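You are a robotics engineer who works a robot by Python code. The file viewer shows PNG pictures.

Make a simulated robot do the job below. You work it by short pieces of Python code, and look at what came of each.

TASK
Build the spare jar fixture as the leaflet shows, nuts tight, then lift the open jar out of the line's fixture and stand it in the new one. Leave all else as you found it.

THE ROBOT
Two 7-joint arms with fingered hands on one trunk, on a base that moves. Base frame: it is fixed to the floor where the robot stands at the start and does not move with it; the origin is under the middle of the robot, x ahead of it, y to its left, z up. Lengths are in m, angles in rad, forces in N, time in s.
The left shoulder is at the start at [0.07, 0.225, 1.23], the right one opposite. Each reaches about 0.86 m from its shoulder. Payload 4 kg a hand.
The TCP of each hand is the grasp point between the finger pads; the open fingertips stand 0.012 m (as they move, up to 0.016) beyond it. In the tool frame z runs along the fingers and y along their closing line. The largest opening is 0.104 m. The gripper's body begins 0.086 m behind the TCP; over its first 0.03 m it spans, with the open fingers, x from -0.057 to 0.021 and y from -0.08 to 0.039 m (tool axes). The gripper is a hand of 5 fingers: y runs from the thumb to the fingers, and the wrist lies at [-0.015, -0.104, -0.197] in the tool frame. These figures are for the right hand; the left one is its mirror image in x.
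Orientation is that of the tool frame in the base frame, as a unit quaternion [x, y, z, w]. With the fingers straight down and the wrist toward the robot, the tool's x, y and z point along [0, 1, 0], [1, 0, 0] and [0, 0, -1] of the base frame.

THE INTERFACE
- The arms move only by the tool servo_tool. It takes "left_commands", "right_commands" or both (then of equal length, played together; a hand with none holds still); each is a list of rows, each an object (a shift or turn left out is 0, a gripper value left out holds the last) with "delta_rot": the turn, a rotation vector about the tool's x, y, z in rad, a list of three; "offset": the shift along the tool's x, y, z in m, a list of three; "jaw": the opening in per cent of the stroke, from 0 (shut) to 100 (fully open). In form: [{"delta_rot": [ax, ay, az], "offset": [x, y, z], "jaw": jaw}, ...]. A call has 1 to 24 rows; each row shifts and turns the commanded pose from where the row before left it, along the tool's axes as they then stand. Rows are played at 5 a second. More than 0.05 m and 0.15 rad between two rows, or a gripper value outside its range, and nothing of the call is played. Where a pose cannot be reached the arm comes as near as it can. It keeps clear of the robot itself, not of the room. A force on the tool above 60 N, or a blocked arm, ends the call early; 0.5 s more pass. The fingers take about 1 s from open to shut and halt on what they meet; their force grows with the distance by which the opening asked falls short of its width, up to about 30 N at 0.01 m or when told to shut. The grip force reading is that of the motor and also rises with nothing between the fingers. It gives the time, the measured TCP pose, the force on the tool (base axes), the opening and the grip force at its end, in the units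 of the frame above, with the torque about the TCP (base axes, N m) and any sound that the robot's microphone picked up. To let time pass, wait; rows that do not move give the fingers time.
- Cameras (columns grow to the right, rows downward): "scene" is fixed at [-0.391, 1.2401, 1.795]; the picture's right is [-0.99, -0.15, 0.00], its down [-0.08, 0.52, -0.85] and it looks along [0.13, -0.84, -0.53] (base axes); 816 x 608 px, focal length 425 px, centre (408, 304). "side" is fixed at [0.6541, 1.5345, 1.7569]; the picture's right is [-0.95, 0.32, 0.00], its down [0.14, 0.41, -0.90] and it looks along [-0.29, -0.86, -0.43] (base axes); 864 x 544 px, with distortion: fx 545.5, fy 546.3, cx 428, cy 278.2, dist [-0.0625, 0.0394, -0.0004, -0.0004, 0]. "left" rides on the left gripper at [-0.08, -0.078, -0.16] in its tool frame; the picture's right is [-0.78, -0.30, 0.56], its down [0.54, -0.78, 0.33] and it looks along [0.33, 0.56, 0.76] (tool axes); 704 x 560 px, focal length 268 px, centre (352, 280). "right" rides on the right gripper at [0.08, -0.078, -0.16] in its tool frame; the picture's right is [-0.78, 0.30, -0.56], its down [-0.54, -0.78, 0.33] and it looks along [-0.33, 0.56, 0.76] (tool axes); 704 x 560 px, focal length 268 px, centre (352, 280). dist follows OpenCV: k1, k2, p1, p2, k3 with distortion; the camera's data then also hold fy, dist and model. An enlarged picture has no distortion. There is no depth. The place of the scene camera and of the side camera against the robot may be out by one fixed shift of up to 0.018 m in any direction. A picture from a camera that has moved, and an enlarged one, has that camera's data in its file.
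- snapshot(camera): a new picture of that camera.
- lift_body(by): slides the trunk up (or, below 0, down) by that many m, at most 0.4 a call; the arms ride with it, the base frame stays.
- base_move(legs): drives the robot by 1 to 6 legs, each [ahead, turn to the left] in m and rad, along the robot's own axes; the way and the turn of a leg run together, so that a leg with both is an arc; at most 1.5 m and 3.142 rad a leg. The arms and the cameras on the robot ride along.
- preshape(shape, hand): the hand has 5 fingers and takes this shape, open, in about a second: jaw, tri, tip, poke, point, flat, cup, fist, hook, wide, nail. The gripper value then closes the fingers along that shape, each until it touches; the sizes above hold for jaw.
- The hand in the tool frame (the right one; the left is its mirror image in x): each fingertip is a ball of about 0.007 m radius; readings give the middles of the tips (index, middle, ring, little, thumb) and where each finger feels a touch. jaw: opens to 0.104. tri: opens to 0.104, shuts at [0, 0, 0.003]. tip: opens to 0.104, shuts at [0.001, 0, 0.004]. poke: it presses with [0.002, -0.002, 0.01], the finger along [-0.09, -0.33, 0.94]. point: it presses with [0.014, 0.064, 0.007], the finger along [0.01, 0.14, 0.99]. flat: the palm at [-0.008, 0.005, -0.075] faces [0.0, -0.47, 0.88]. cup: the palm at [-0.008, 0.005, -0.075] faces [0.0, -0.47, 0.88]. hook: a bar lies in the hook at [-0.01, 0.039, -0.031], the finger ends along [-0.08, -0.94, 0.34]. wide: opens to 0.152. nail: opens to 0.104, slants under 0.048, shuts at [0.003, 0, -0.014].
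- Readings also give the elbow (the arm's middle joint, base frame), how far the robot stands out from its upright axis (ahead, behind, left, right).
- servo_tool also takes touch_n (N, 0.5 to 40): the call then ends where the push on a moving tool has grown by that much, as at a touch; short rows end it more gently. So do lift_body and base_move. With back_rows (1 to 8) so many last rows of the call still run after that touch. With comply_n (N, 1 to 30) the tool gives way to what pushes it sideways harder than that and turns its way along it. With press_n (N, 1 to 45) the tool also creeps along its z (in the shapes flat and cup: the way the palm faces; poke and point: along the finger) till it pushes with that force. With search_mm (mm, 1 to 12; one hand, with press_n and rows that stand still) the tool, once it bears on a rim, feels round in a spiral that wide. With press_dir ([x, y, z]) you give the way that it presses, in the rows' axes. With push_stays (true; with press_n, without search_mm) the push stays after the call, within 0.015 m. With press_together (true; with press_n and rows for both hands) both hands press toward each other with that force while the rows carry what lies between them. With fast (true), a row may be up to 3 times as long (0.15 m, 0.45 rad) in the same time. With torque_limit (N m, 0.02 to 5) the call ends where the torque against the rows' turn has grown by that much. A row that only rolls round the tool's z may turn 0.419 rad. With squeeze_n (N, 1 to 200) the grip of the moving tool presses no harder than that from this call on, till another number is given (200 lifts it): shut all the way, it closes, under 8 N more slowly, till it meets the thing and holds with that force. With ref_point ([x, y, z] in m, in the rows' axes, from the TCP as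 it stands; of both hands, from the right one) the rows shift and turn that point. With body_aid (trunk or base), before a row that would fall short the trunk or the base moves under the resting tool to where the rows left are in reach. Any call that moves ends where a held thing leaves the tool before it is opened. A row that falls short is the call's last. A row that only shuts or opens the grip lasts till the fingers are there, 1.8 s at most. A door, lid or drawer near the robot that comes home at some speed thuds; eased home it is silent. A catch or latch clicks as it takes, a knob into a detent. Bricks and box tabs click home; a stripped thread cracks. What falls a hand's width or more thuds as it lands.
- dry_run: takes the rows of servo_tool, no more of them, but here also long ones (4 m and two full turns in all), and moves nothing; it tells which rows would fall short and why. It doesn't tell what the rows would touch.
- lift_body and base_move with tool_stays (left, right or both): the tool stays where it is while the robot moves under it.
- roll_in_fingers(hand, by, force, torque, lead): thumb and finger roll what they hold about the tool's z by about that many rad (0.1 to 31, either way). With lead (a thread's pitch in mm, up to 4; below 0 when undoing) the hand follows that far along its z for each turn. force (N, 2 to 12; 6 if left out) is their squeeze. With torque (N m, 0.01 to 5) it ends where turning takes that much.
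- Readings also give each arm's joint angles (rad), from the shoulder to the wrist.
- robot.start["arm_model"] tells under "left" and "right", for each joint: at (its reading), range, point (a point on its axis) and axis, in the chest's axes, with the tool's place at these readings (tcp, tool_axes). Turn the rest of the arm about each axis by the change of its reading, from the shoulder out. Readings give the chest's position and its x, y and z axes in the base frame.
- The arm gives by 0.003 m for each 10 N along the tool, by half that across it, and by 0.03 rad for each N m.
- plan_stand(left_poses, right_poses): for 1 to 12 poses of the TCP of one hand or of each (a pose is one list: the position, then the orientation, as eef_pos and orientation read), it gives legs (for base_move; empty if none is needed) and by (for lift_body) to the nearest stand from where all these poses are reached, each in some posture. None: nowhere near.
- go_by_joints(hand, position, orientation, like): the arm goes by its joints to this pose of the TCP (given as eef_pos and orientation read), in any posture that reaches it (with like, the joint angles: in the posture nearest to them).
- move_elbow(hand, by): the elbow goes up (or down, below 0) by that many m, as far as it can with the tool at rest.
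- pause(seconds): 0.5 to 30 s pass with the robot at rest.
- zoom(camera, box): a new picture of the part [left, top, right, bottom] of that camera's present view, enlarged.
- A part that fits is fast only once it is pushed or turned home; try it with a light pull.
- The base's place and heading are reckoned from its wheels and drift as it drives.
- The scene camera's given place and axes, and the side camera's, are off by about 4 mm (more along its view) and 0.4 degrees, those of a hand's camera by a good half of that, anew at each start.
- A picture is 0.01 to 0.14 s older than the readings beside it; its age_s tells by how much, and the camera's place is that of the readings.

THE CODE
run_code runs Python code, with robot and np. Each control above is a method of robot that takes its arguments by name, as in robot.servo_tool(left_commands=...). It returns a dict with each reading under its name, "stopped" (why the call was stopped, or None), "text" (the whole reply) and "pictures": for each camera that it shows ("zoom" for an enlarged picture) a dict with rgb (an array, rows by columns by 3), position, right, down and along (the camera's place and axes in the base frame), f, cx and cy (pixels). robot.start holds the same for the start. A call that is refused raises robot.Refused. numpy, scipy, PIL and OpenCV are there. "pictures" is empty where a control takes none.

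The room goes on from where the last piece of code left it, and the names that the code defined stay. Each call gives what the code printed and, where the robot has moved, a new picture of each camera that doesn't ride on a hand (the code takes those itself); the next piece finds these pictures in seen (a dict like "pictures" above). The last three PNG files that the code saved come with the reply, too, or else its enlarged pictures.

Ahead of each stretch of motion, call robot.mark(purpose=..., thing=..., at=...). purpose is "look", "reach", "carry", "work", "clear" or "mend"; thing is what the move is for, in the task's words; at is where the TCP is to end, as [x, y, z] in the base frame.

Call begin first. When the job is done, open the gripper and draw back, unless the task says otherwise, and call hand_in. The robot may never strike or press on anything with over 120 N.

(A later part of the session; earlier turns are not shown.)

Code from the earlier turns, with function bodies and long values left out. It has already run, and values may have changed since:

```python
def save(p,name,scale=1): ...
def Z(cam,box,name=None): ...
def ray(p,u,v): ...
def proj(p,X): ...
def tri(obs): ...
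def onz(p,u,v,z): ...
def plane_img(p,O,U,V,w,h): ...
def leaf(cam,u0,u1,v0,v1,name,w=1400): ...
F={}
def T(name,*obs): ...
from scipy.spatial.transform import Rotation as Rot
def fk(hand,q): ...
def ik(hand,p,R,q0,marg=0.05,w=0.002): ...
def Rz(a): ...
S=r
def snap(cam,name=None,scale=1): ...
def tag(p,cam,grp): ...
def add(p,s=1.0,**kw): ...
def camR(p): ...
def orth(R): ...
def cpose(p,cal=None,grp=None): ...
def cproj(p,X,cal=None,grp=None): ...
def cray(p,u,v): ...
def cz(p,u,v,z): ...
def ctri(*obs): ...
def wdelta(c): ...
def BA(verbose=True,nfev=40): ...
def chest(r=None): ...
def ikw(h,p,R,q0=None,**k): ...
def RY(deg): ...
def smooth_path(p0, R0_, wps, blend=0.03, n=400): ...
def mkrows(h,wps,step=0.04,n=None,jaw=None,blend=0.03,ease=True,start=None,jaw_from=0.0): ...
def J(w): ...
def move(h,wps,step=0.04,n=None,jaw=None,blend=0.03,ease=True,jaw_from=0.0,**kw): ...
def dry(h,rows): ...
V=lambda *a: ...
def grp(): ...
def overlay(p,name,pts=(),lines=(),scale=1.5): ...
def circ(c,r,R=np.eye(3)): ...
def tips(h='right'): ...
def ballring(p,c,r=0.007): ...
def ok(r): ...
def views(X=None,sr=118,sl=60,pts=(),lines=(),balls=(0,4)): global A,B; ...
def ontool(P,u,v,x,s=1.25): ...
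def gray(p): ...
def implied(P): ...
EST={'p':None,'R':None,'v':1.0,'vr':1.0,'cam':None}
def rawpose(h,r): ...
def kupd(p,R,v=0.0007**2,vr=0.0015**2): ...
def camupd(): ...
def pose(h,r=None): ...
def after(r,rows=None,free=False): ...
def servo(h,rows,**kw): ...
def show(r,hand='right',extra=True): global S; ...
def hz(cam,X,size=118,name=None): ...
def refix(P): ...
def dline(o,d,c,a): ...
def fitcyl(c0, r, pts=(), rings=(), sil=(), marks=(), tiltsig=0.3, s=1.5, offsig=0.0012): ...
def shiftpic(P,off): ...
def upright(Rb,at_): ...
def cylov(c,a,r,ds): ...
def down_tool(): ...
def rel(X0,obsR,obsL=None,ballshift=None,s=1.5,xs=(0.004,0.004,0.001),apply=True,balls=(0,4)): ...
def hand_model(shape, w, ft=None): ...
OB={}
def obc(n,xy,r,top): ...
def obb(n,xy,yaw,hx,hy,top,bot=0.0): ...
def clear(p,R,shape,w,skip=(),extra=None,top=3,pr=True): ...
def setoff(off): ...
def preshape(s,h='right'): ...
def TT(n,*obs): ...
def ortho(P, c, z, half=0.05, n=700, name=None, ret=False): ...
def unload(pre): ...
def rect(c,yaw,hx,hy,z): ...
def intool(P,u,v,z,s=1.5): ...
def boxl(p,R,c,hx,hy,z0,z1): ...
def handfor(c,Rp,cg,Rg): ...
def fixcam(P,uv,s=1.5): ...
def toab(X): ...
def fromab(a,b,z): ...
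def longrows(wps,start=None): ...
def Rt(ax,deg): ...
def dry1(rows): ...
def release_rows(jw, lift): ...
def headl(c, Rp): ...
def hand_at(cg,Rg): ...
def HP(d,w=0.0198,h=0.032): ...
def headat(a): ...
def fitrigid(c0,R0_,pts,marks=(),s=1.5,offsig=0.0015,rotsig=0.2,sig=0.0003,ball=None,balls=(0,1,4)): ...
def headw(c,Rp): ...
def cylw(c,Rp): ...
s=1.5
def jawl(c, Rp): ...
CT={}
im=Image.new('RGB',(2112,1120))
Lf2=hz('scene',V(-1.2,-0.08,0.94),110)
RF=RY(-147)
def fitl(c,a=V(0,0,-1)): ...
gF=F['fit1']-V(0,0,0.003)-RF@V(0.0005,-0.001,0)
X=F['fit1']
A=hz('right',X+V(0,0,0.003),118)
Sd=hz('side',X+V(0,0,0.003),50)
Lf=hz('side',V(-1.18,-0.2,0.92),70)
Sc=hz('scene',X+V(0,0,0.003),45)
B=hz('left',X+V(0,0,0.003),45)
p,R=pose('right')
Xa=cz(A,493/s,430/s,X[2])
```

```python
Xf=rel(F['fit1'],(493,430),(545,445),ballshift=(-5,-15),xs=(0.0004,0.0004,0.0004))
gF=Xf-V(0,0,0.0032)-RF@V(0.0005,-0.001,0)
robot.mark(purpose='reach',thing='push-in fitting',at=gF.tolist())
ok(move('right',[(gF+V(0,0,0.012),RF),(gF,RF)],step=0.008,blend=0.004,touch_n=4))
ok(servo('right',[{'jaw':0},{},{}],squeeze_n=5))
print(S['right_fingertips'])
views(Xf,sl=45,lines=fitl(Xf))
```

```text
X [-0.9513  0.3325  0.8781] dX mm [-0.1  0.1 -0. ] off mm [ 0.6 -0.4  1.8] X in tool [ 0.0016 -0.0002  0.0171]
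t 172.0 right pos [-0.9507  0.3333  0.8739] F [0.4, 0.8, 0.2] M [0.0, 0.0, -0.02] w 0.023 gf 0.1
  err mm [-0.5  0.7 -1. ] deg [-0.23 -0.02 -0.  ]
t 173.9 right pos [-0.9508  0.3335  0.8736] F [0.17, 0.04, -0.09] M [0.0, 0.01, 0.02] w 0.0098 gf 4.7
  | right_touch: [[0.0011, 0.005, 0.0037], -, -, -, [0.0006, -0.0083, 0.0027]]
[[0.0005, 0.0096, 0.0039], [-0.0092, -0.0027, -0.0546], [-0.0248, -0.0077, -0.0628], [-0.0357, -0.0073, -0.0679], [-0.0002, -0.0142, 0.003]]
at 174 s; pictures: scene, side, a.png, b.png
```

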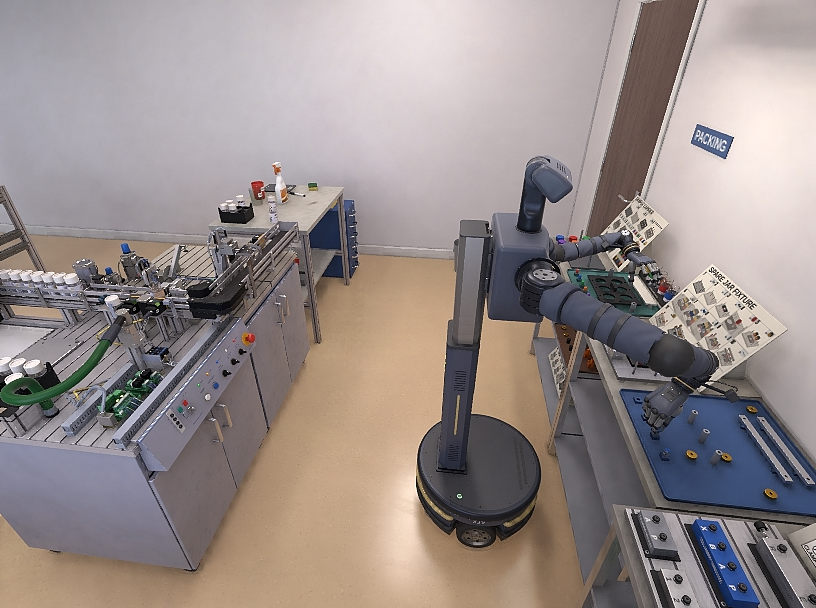

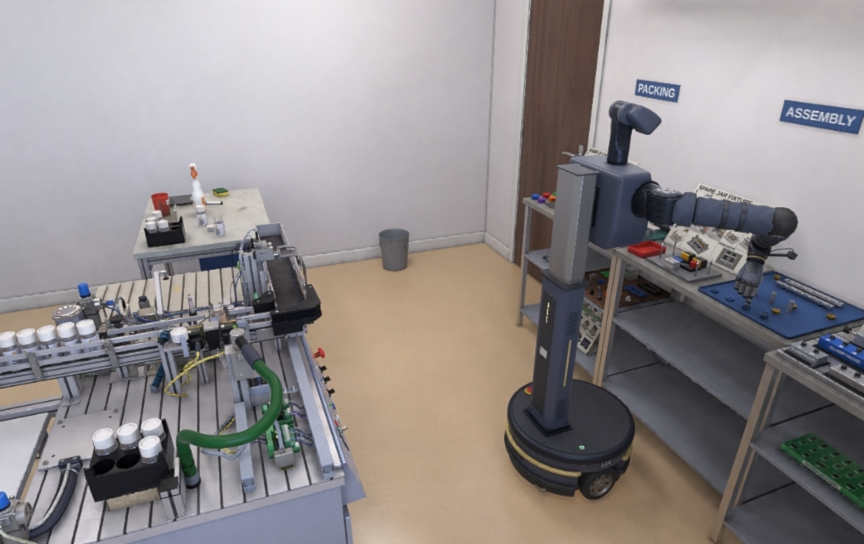

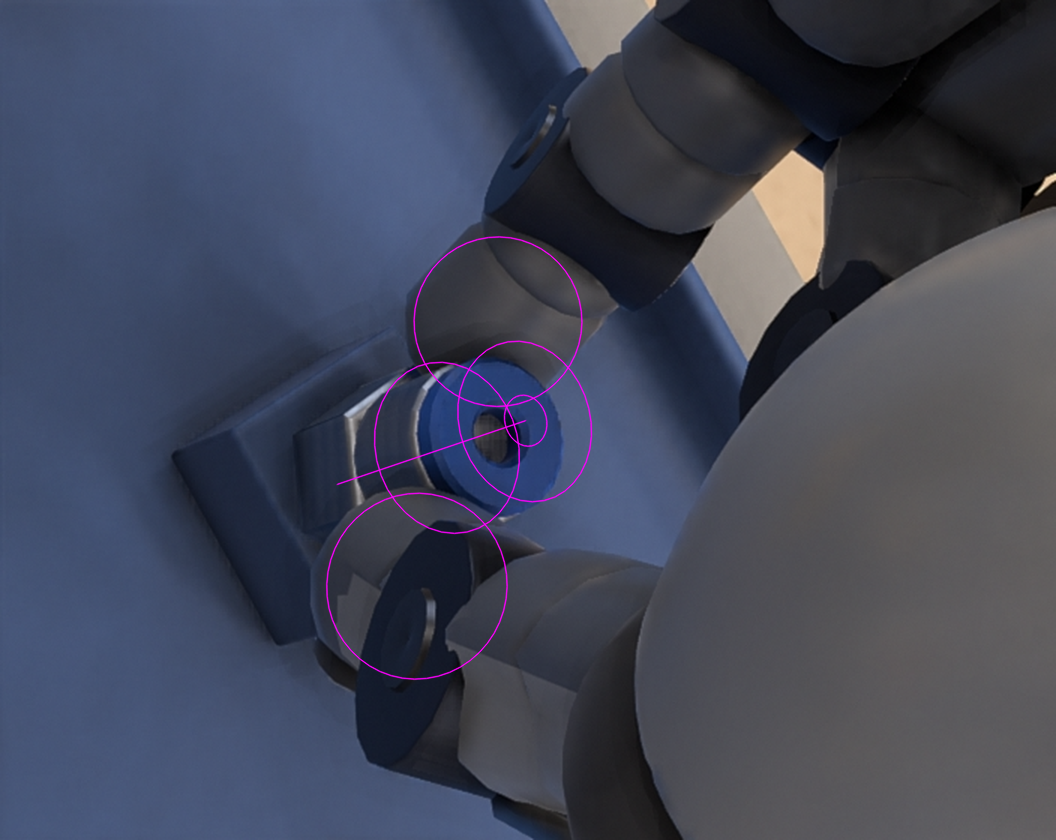

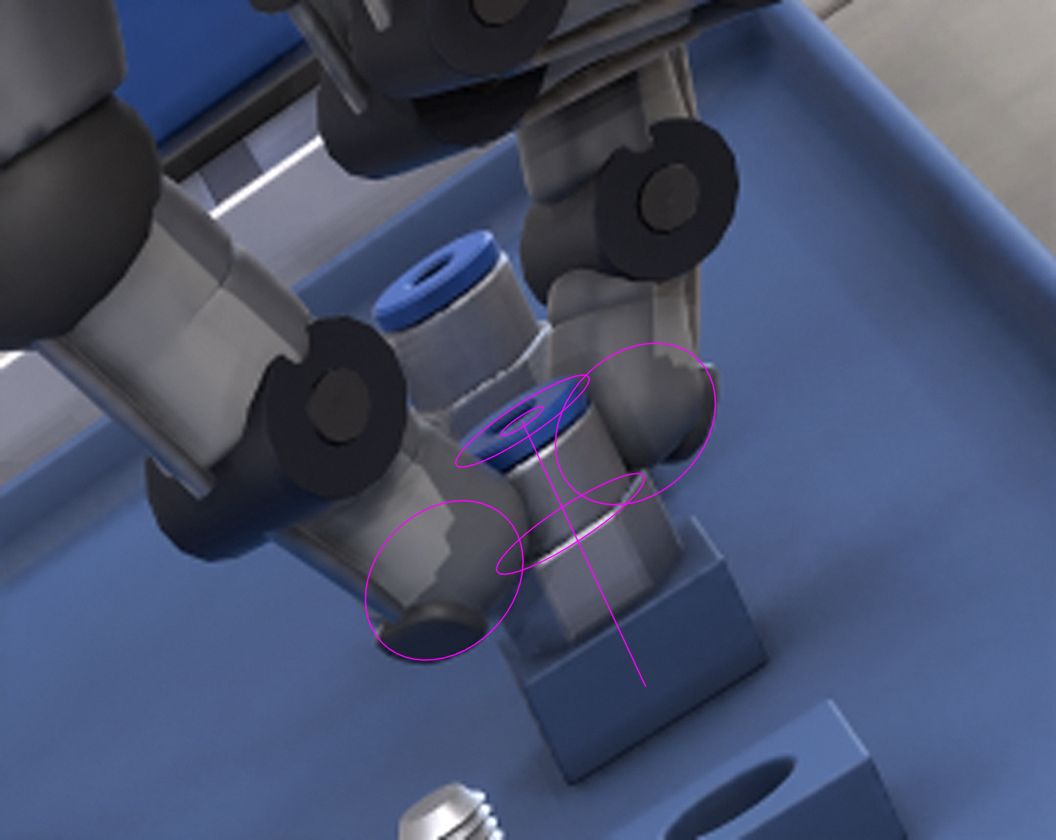

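```python
Xf=rel(F['fit1'],(497,437),(520,424),ballshift=(-8,-22),xs=(0.0005,0.0005,0.0004))
p,R=pose('right');ct=R.T@(Xf-p)
for k in ['fit1']: OB.pop(k,None)
ph=F['portL']+V(0,0,0.036)-RF@ct
robot.mark(purpose='carry',thing='push-in fitting',at=ph.tolist())
ok(move('right',[(p+V(0,0,0.02),R)],step=0.008,ease=False))
ok(move('right',[(p+V(0,0,0.085),R),(V(-0.935,0.07,0.975),RF),(ph+V(0,0,0.04),RF),(ph,RF)],step=0.04,blend=0.03))
p,R=pose('right');cE=p+R@ct
views(cE-V(0,0,0.015),sl=55,lines=fitl(cE),pts=[F['portL'],F['portR']])
Sd=hz('side',cE-V(0,0,0.015),45);overlay(Sd,'c.png',lines=fitl(cE),pts=[F['portL'],F['portR']])
```

```text
X [-0.9516  0.3324  0.8779] dX mm [-0.4 -0.  -0.2] off mm [0.8 0.2 2.5] X in tool [-0.0002 -0.0021 -0.0017]
t 174.9 right pos [-0.9504  0.3345  0.8958] F [0.0, 0.7, -1.1] M [0.03, 0.04, -0.03] w 0.0092 gf 5.4
  | right_touch: [[0.0009, 0.0043, 0.0042], -, -, -, [0.0002, -0.0082, 0.0031]]
  err mm [-0.5  0.8 -0.3] deg [ 0.03 -0.01 -0.03]
t 178.1 right pos [-0.9327 -0.0398  0.9229] F [0.0, -0.3, 0.1] M [0.0, 0.01, 0.02] w 0.0074 gf 5.1
  | right_touch: [[0.001, 0.0049, 0.004], -, -, -, [0.0018, -0.0088, 0.0024]]
  err mm [ 0.2 -0.5 -2.2] deg [-0.02  0.07 -0.03]
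at 178 s; pictures: scene, side, a.png, b.png, c.png
```

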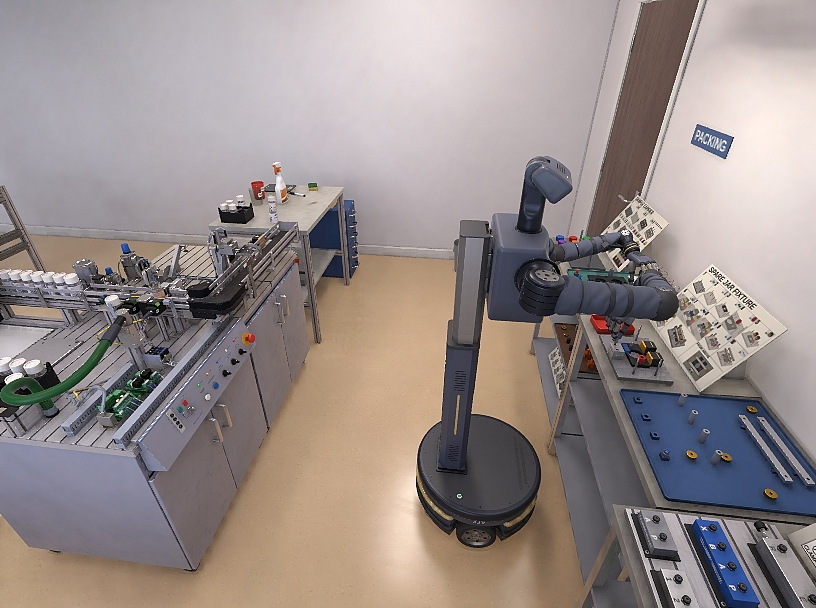

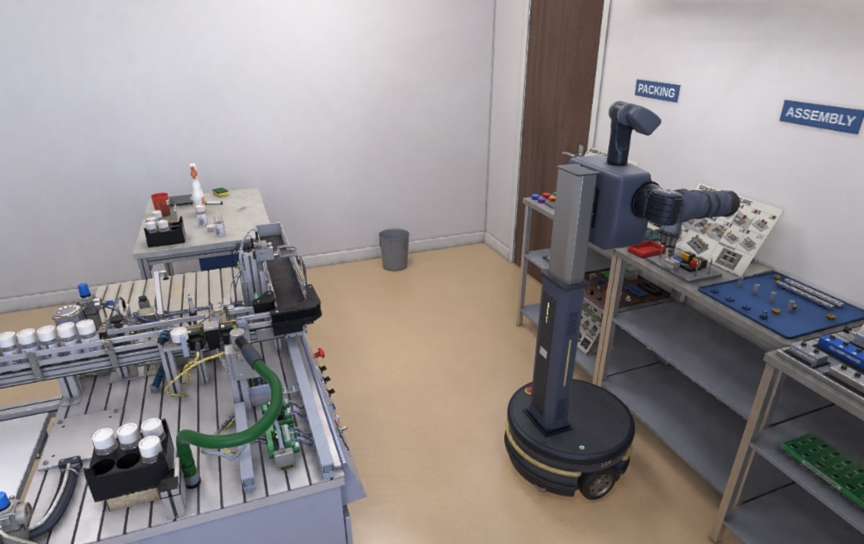

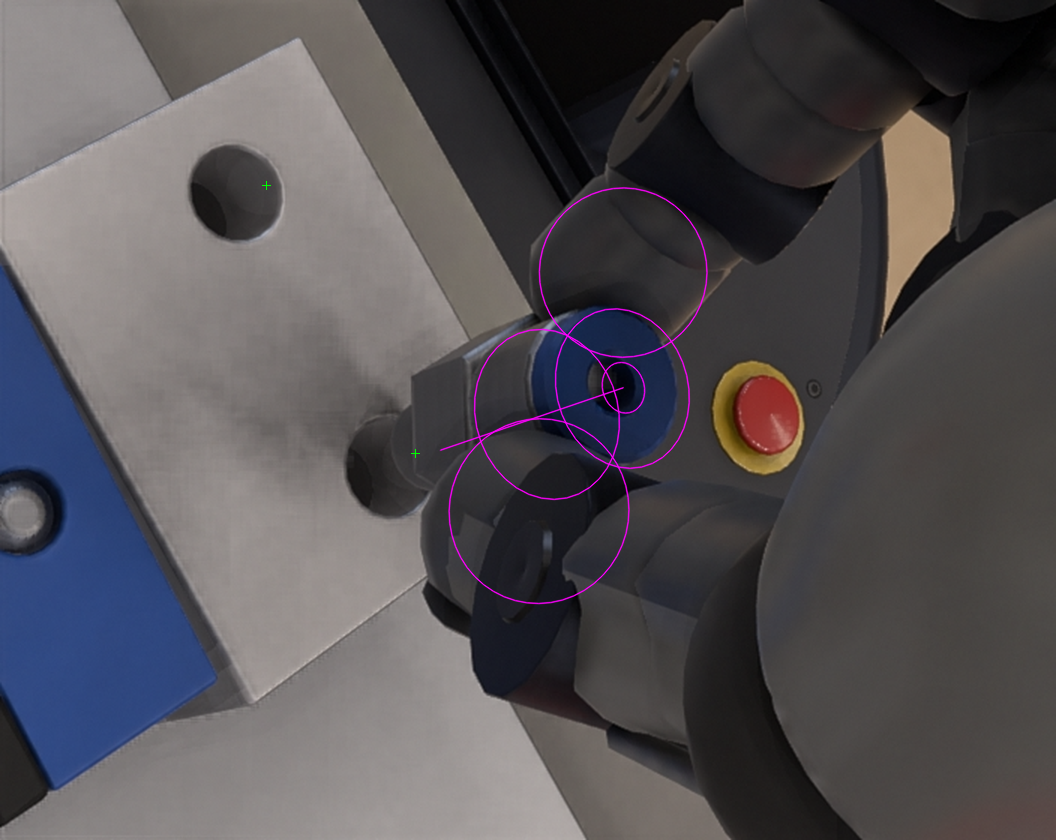

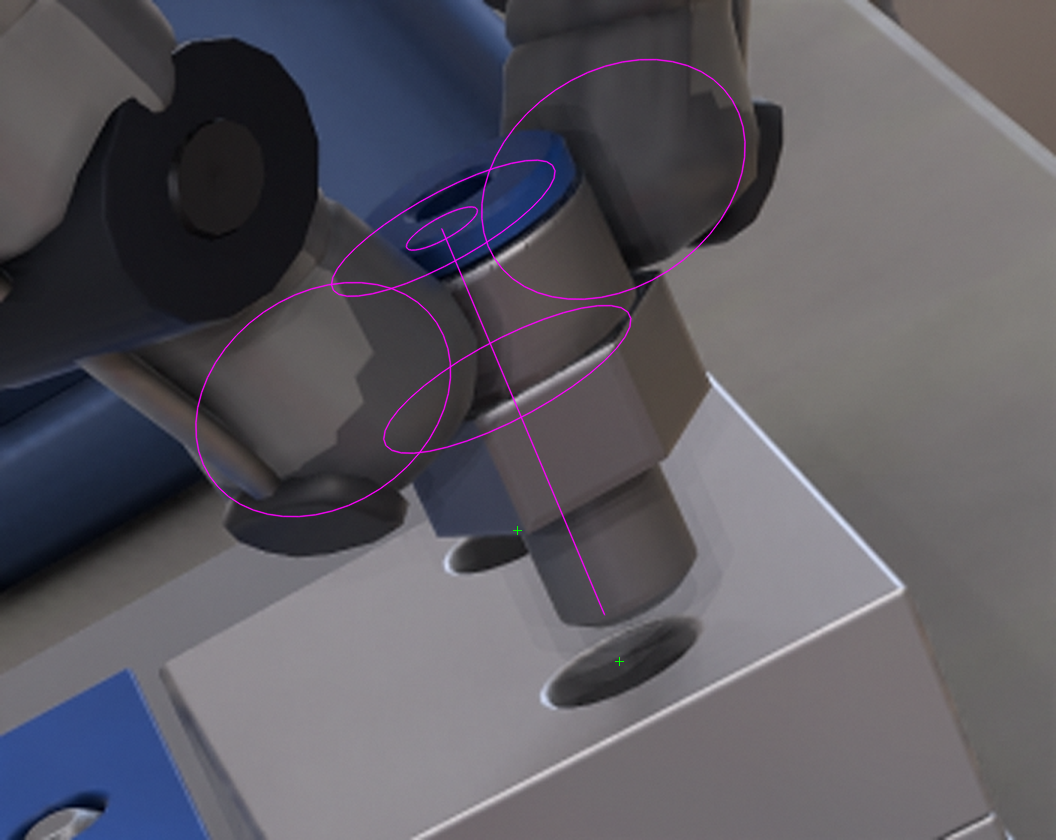

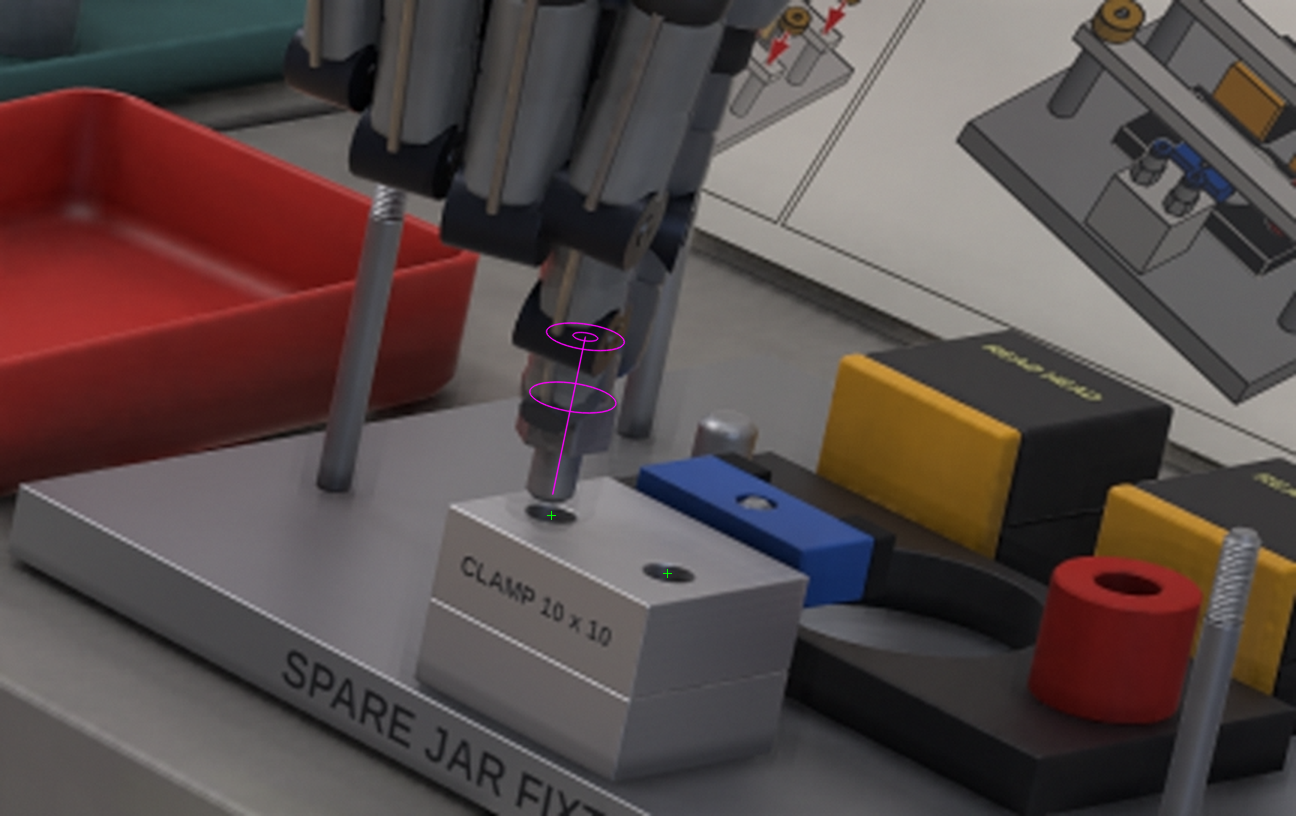

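```python
c,a,off=fitcyl(cE,0.0041,pts=[(A,611,383,0),(B,456,196,0)],rings=[(B,640,617,(0.030,),0.0041),(B,590,626,(0.030,),0.0041),(B,680,588,(0.030,),0.0041),(Sd,552,501,(0.030,),0.0041),(A,391,440,(0.030,),0.0041)],
 sil=[(B,527,542),(B,554,610),(B,663,474),(B,694,544),(Sd,531,462),(Sd,579,466),(B,583,180,0.007),(B,632,282,0.007)],marks=[(A,237,192,F['portR']),(A,300,38,CT['tfr']),(A,250,703,CT['tbl'])])
def steml(c,a,d=0.03,r=0.0041):
    e1=np.cross(a,[1,0,0]);e1/=np.linalg.norm(e1);e2=np.cross(a,e1);t=np.linspace(0,2*np.pi,37)
    return [[c+a*d+r*(np.cos(x)*e1+np.sin(x)*e2) for x in t]]
print((c+a*0.03-F['portL'])*1000)
overlay(A,'a.png',lines=[np.array(l)-off for l in fitl(c,a)+steml(c,a)+steml(F['portL'],V(0,0,-1),0,0.0045)],pts=[F['portR']-off])
overlay(B,'b.png',lines=fitl(c,a)+steml(c,a)+steml(F['portL'],V(0,0,-1),0,0.0045))
```

```text
top [-0.9335 -0.0404  0.9259] axis [ 0.0285 -0.0096 -0.9995] tilt deg 1.72 off [ 0.0034 -0.0004 -0.0009] dd 0.0006 res mm [ 0.01 -0.2   0.04 -0.11 -0.16 -0.46  0.2  -0.03  0.11 -0.1   0.22 -0.05  0.02  0.25 -0.03 -0.36  0.25 -0.17  0.16  0.26 -0.36 -0.11 -0.08 -0.14
 -0.46 -0.05 -0.5  -0.4 ]
[ 1.899  -0.0529  5.1132]
at 178 s; pictures: a.png, b.png
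```

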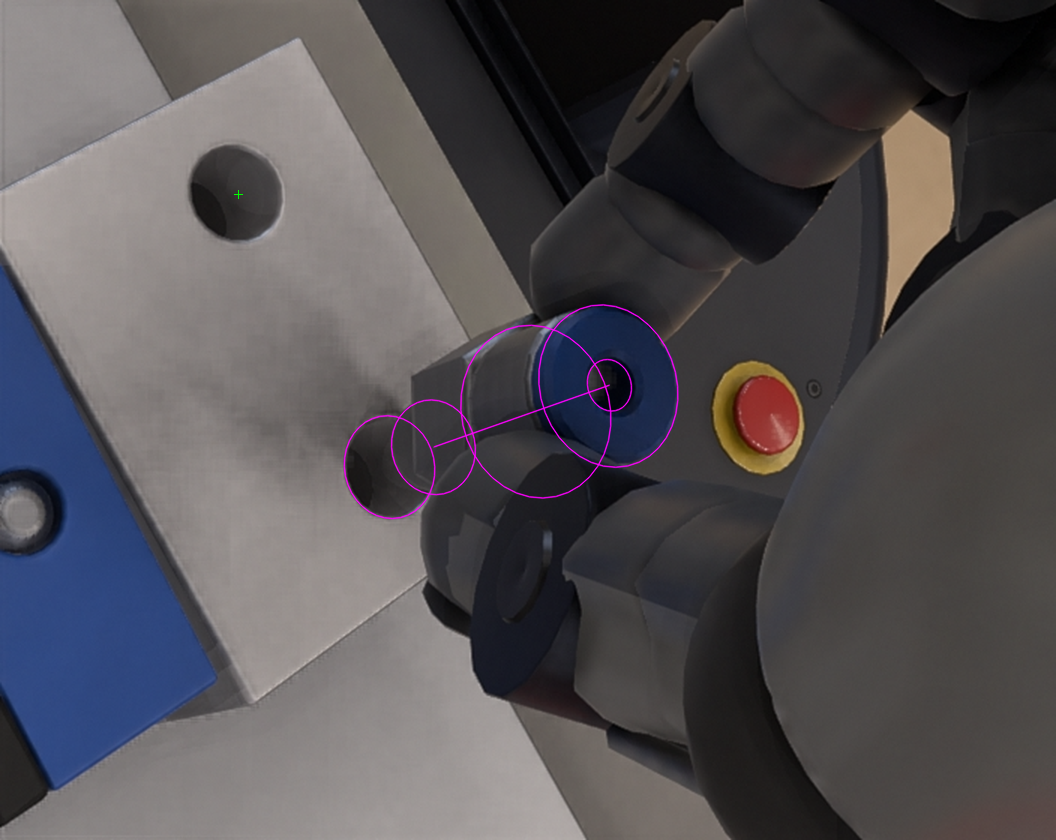

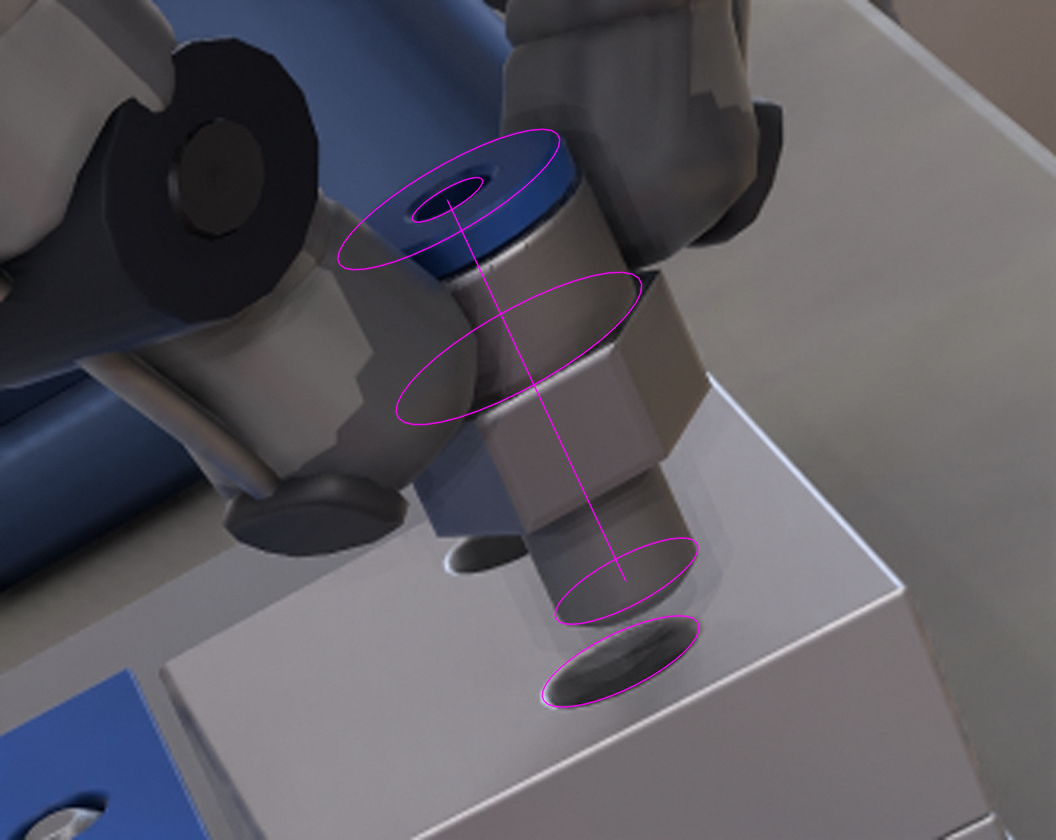

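```python
setoff(off)
def placecyl(c,a,top):
    p,R=pose('right');D=Rot.align_vectors([[0,0,-1]],[a])[0].as_matrix()
    return top+D@(p-c),D@R
pg,Rg=placecyl(c,a,F['portL']+V(0,0,0.0205))
robot.mark(purpose='work',thing='push-in fitting',at=pg.tolist())
ok(move('right',[(pg+V(0,0,0.0125),Rg)],n=2))
r=move('right',[(pg-V(0,0,0.003),Rg)],step=0.002,ease=False,touch_n=4)
print(pg)
cS=F['portL']+V(0,0,0.0205)
views(cS-V(0,0,0.01),sl=55,lines=fitl(cS),pts=[F['portR']])
```

```text
t 178.9 right pos [-0.9339 -0.0414  0.9202] F [-0.5, -0.5, 0.3] M [-0.01, -0.04, -0.03] w 0.0074 gf 5.0
  | right_touch: [[0.0017, 0.0049, 0.0041], -, -, -, [0.001, -0.0087, 0.0029]]
  err mm [-3.5 -1.   0.5] deg [ 0.04 -0.2   0.02]
t 180.5 right pos [-0.9317 -0.0403  0.9151] F [-1.2, -0.2, 1.5] M [-0.02, 0.02, 0.01] w 0.0077 gf 5.0
  | right_touch: [[0.0011, 0.005, 0.004], -, -, -, [0.0012, -0.0076, 0.0031]]
  | stopped in row 6 (right hand): the force on the tool changed by as much as was asked; the commanded pose now lies on the row's line, as far along as the tool got
  err mm [-1.2  0.1 10.8] deg [ 0.08 -0.12  0.05]
[-0.9305 -0.0404  0.9073]
at 181 s; pictures: scene, side, a.png, b.png
```

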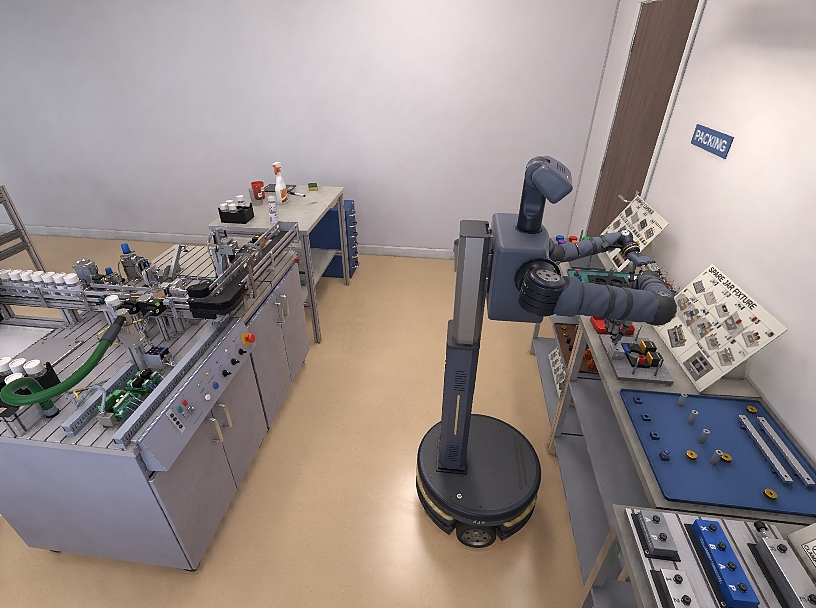

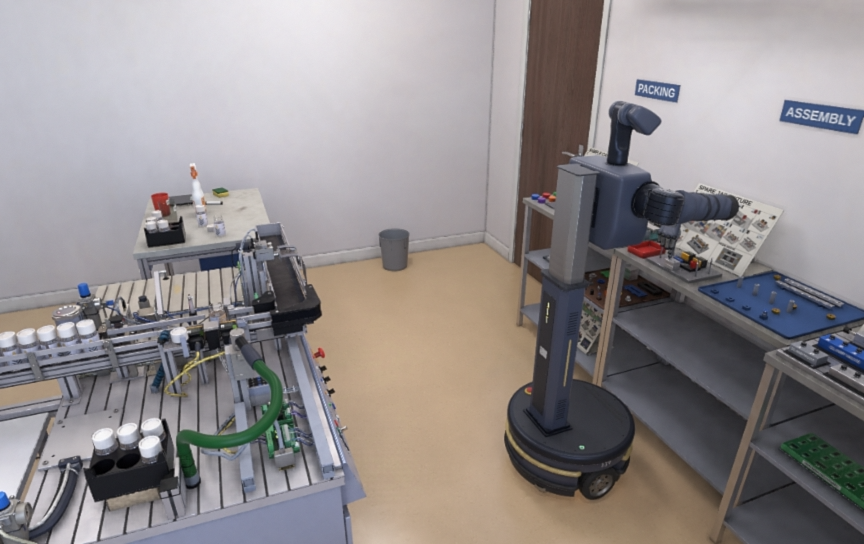

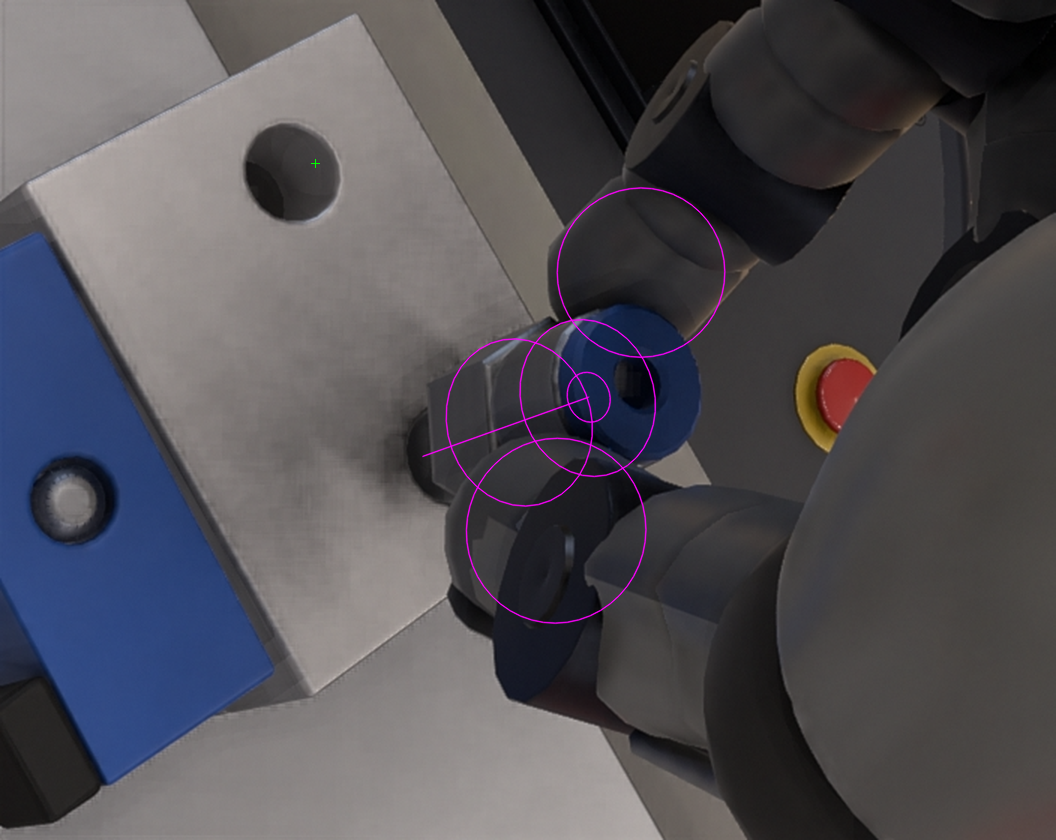

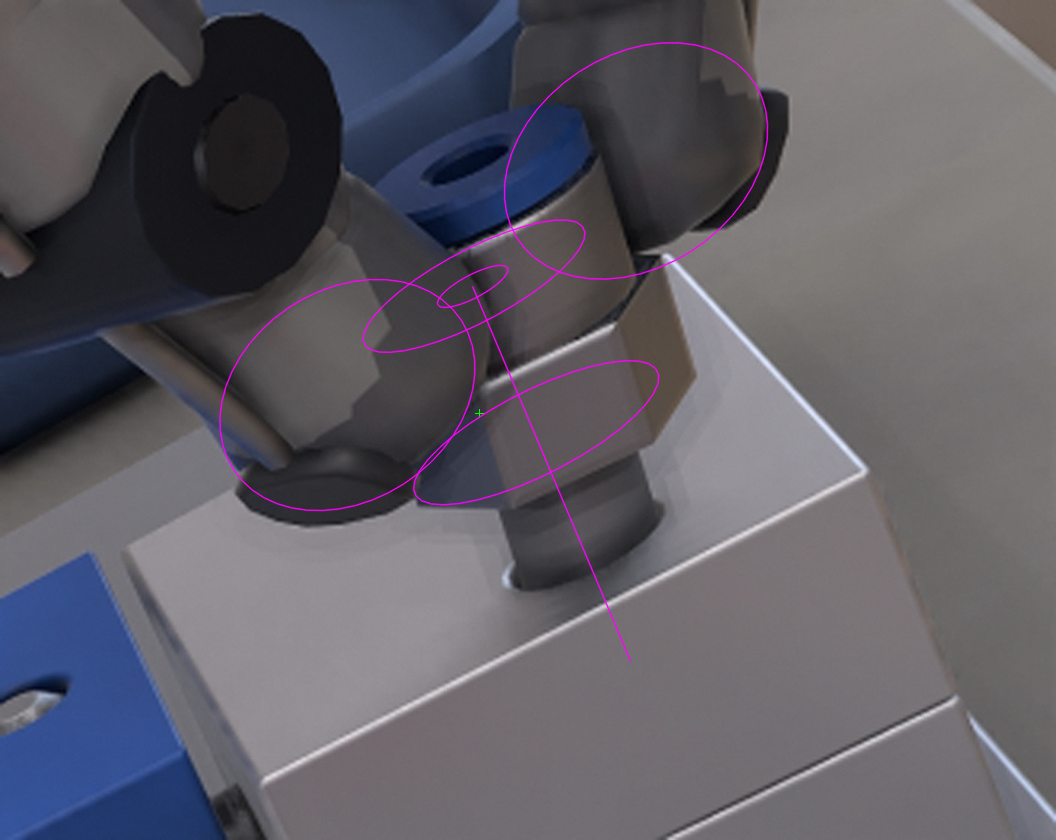

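```python
Sd=hz('side',cS-V(0,0,0.01),45);overlay(Sd,'c.png',lines=fitl(cS),pts=[F['portL'],F['portR']])
c,a,off=fitcyl(cS+V(0,0,0.007),0.0041,pts=[(A,637,383,0),(B,467,163,0)],
 sil=[(B,500,515),(B,514,565),(B,641,457),(B,653,500),(B,599,162,0.007),(B,629,250,0.007)],marks=[(A,293,172,F['portR']),(A,356,15,CT['tfr']),(A,310,695,CT['tbl']),(A,27,184,CT['tbr'])])
d=(F['portL'][2]-c[2])/a[2];print(d,(c+a*d-F['portL'])*1000,(c-F['portL'])*1000)
overlay(A,'a.png',lines=[np.array(l)-off for l in fitl(c,a)+steml(c,a)+steml(F['portL'],V(0,0,-1),0,0.0045)],pts=[F['portR']-off])
overlay(B,'b.png',lines=fitl(c,a)+steml(c,a)+steml(F['portL'],V(0,0,-1),0,0.0045))
```

```text
top [-0.9327 -0.0409  0.9193] axis [-0.0128  0.357  -0.934 ] tilt deg 20.93 off [0.0022 0.     0.0002] dd 0.0 res mm [-0.   -0.11  0.01 -0.1  -0.11 -0.3   0.25 -0.06  0.13 -0.02  0.27  0.01 -0.14  0.16 -0.09 -0.1  -0.21 -0.06 -0.14  0.04  0.07 -0.02 -0.35 -0.22]
0.030514612690767298 [ 1.4522 10.6901  0.    ] [ 1.8418 -0.2045 28.5008]
at 181 s; pictures: c.png, a.png, b.png
```

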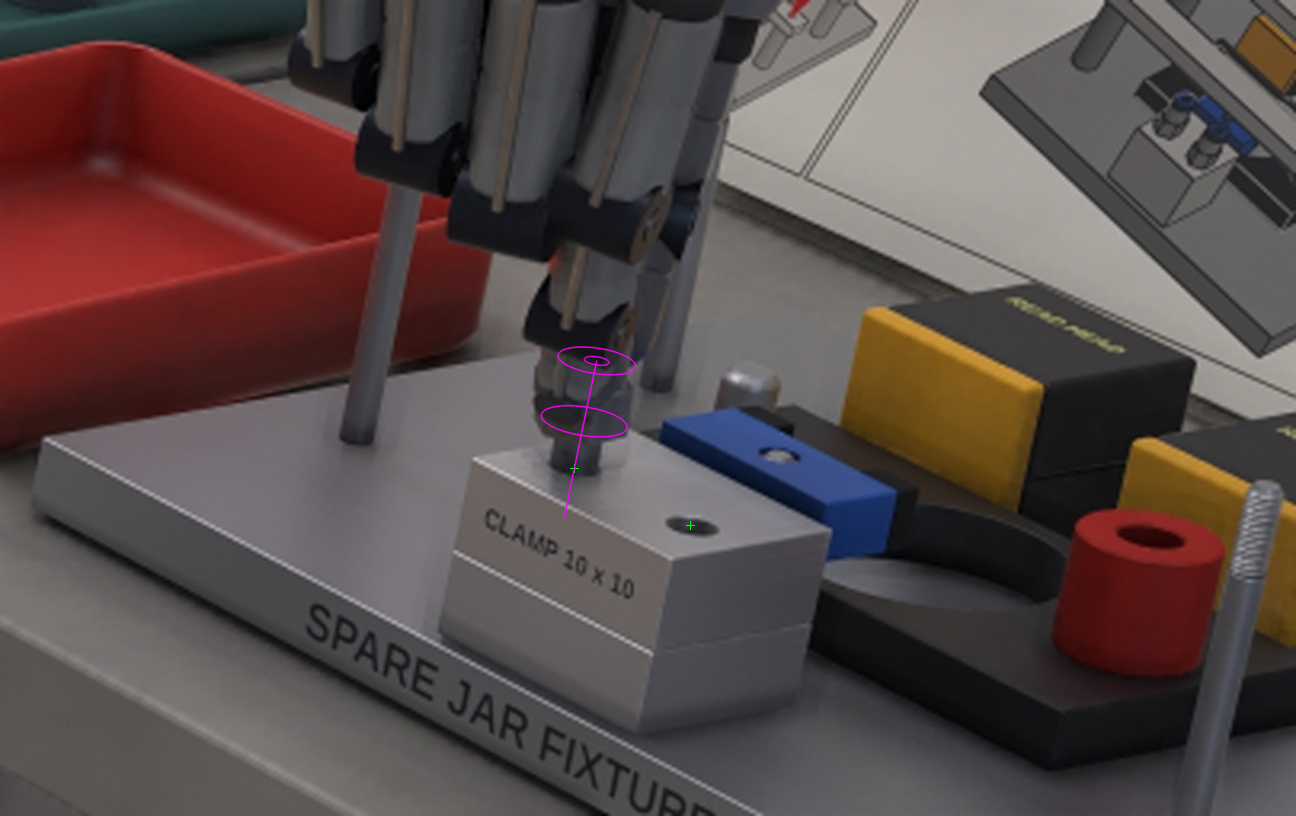

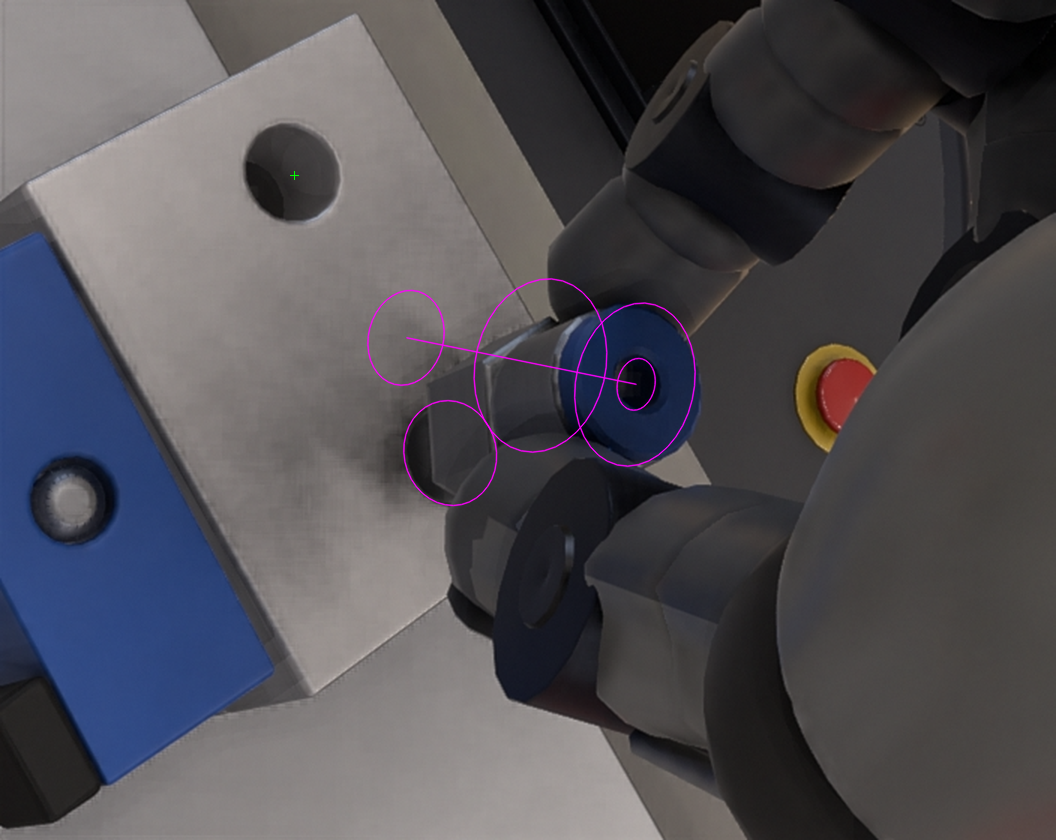

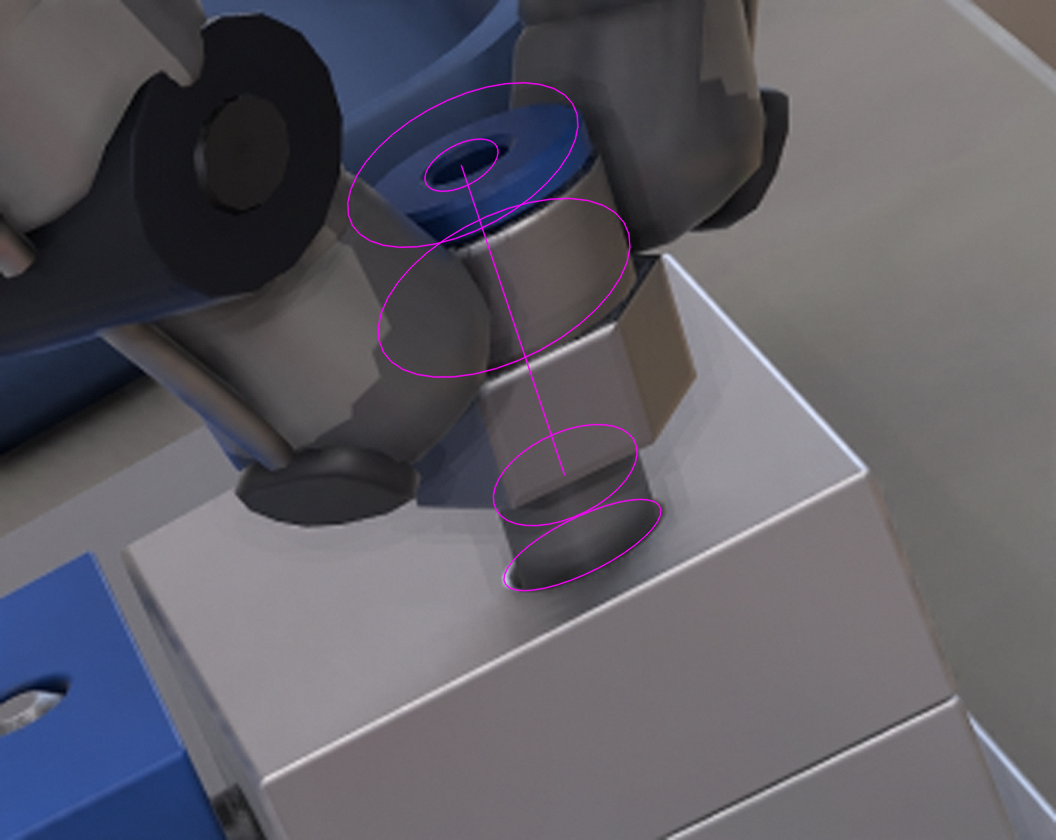

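```python
EST['bias']=np.zeros(3)
def kupd(p,R,v=0.0007**2,vr=0.0015**2):
    p=p+EST['bias']
    if np.linalg.norm(p-EST['p'])>0.0045: EST['v']=1.0
    d=Rot.from_matrix(EST['R'].T@R).as_rotvec()
    if np.linalg.norm(d)>0.006: EST['vr']=1.0
    k=EST['v']/(EST['v']+v);EST['p']=EST['p']+k*(p-EST['p']);EST['v']*=1-k
    k=EST['vr']/(EST['vr']+vr);EST['R']=EST['R']@Rot.from_rotvec(k*d).as_matrix();EST['vr']*=1-k
def setoff(off):
    EST['p']=EST['p']+off;EST['bias']=EST['bias']+0.8*np.array(off);EST['v']=0.0002**2
def vrows(d,step):
    R=pose('right')[1];n=max(1,int(np.ceil(np.linalg.norm(d)/step-1e-9)))
    return [{'offset':(R.T@np.array(d)/n).tolist()} for _ in range(n)]
setoff(off)
p0=pose('right')[0]
robot.mark(purpose='work',thing='push-in fitting',at=(p0+V(-0.0018,0.0002,-0.008)).tolist())
r=servo('right',vrows(V(-0.0018,0.0002,0.0003),0.001)+vrows(V(0,0,-0.012),0.0015),touch_n=4)
print((pose('right')[0]-p0)*1000)
views(cS-V(0,0,0.01),sl=55,lines=fitl(cS),pts=[F['portR']])
```

```text
t 182.2 right pos [-0.9322 -0.0391  0.9144] F [0.9, 0.6, 0.5] M [0.0, 0.01, -0.03] w 0.0076 gf 5.2
  | right_touch: [[0.001, 0.0051, 0.0035], -, -, -, [0.0011, -0.0084, 0.0028]]
  | stopped in row 6 (right hand): the force on the tool changed by as much as was asked; the commanded pose now lies on the row's line, as far along as the tool got
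[-2.832   1.1982 -0.9401]
at 182 s; pictures: scene, side, a.png, b.png
```

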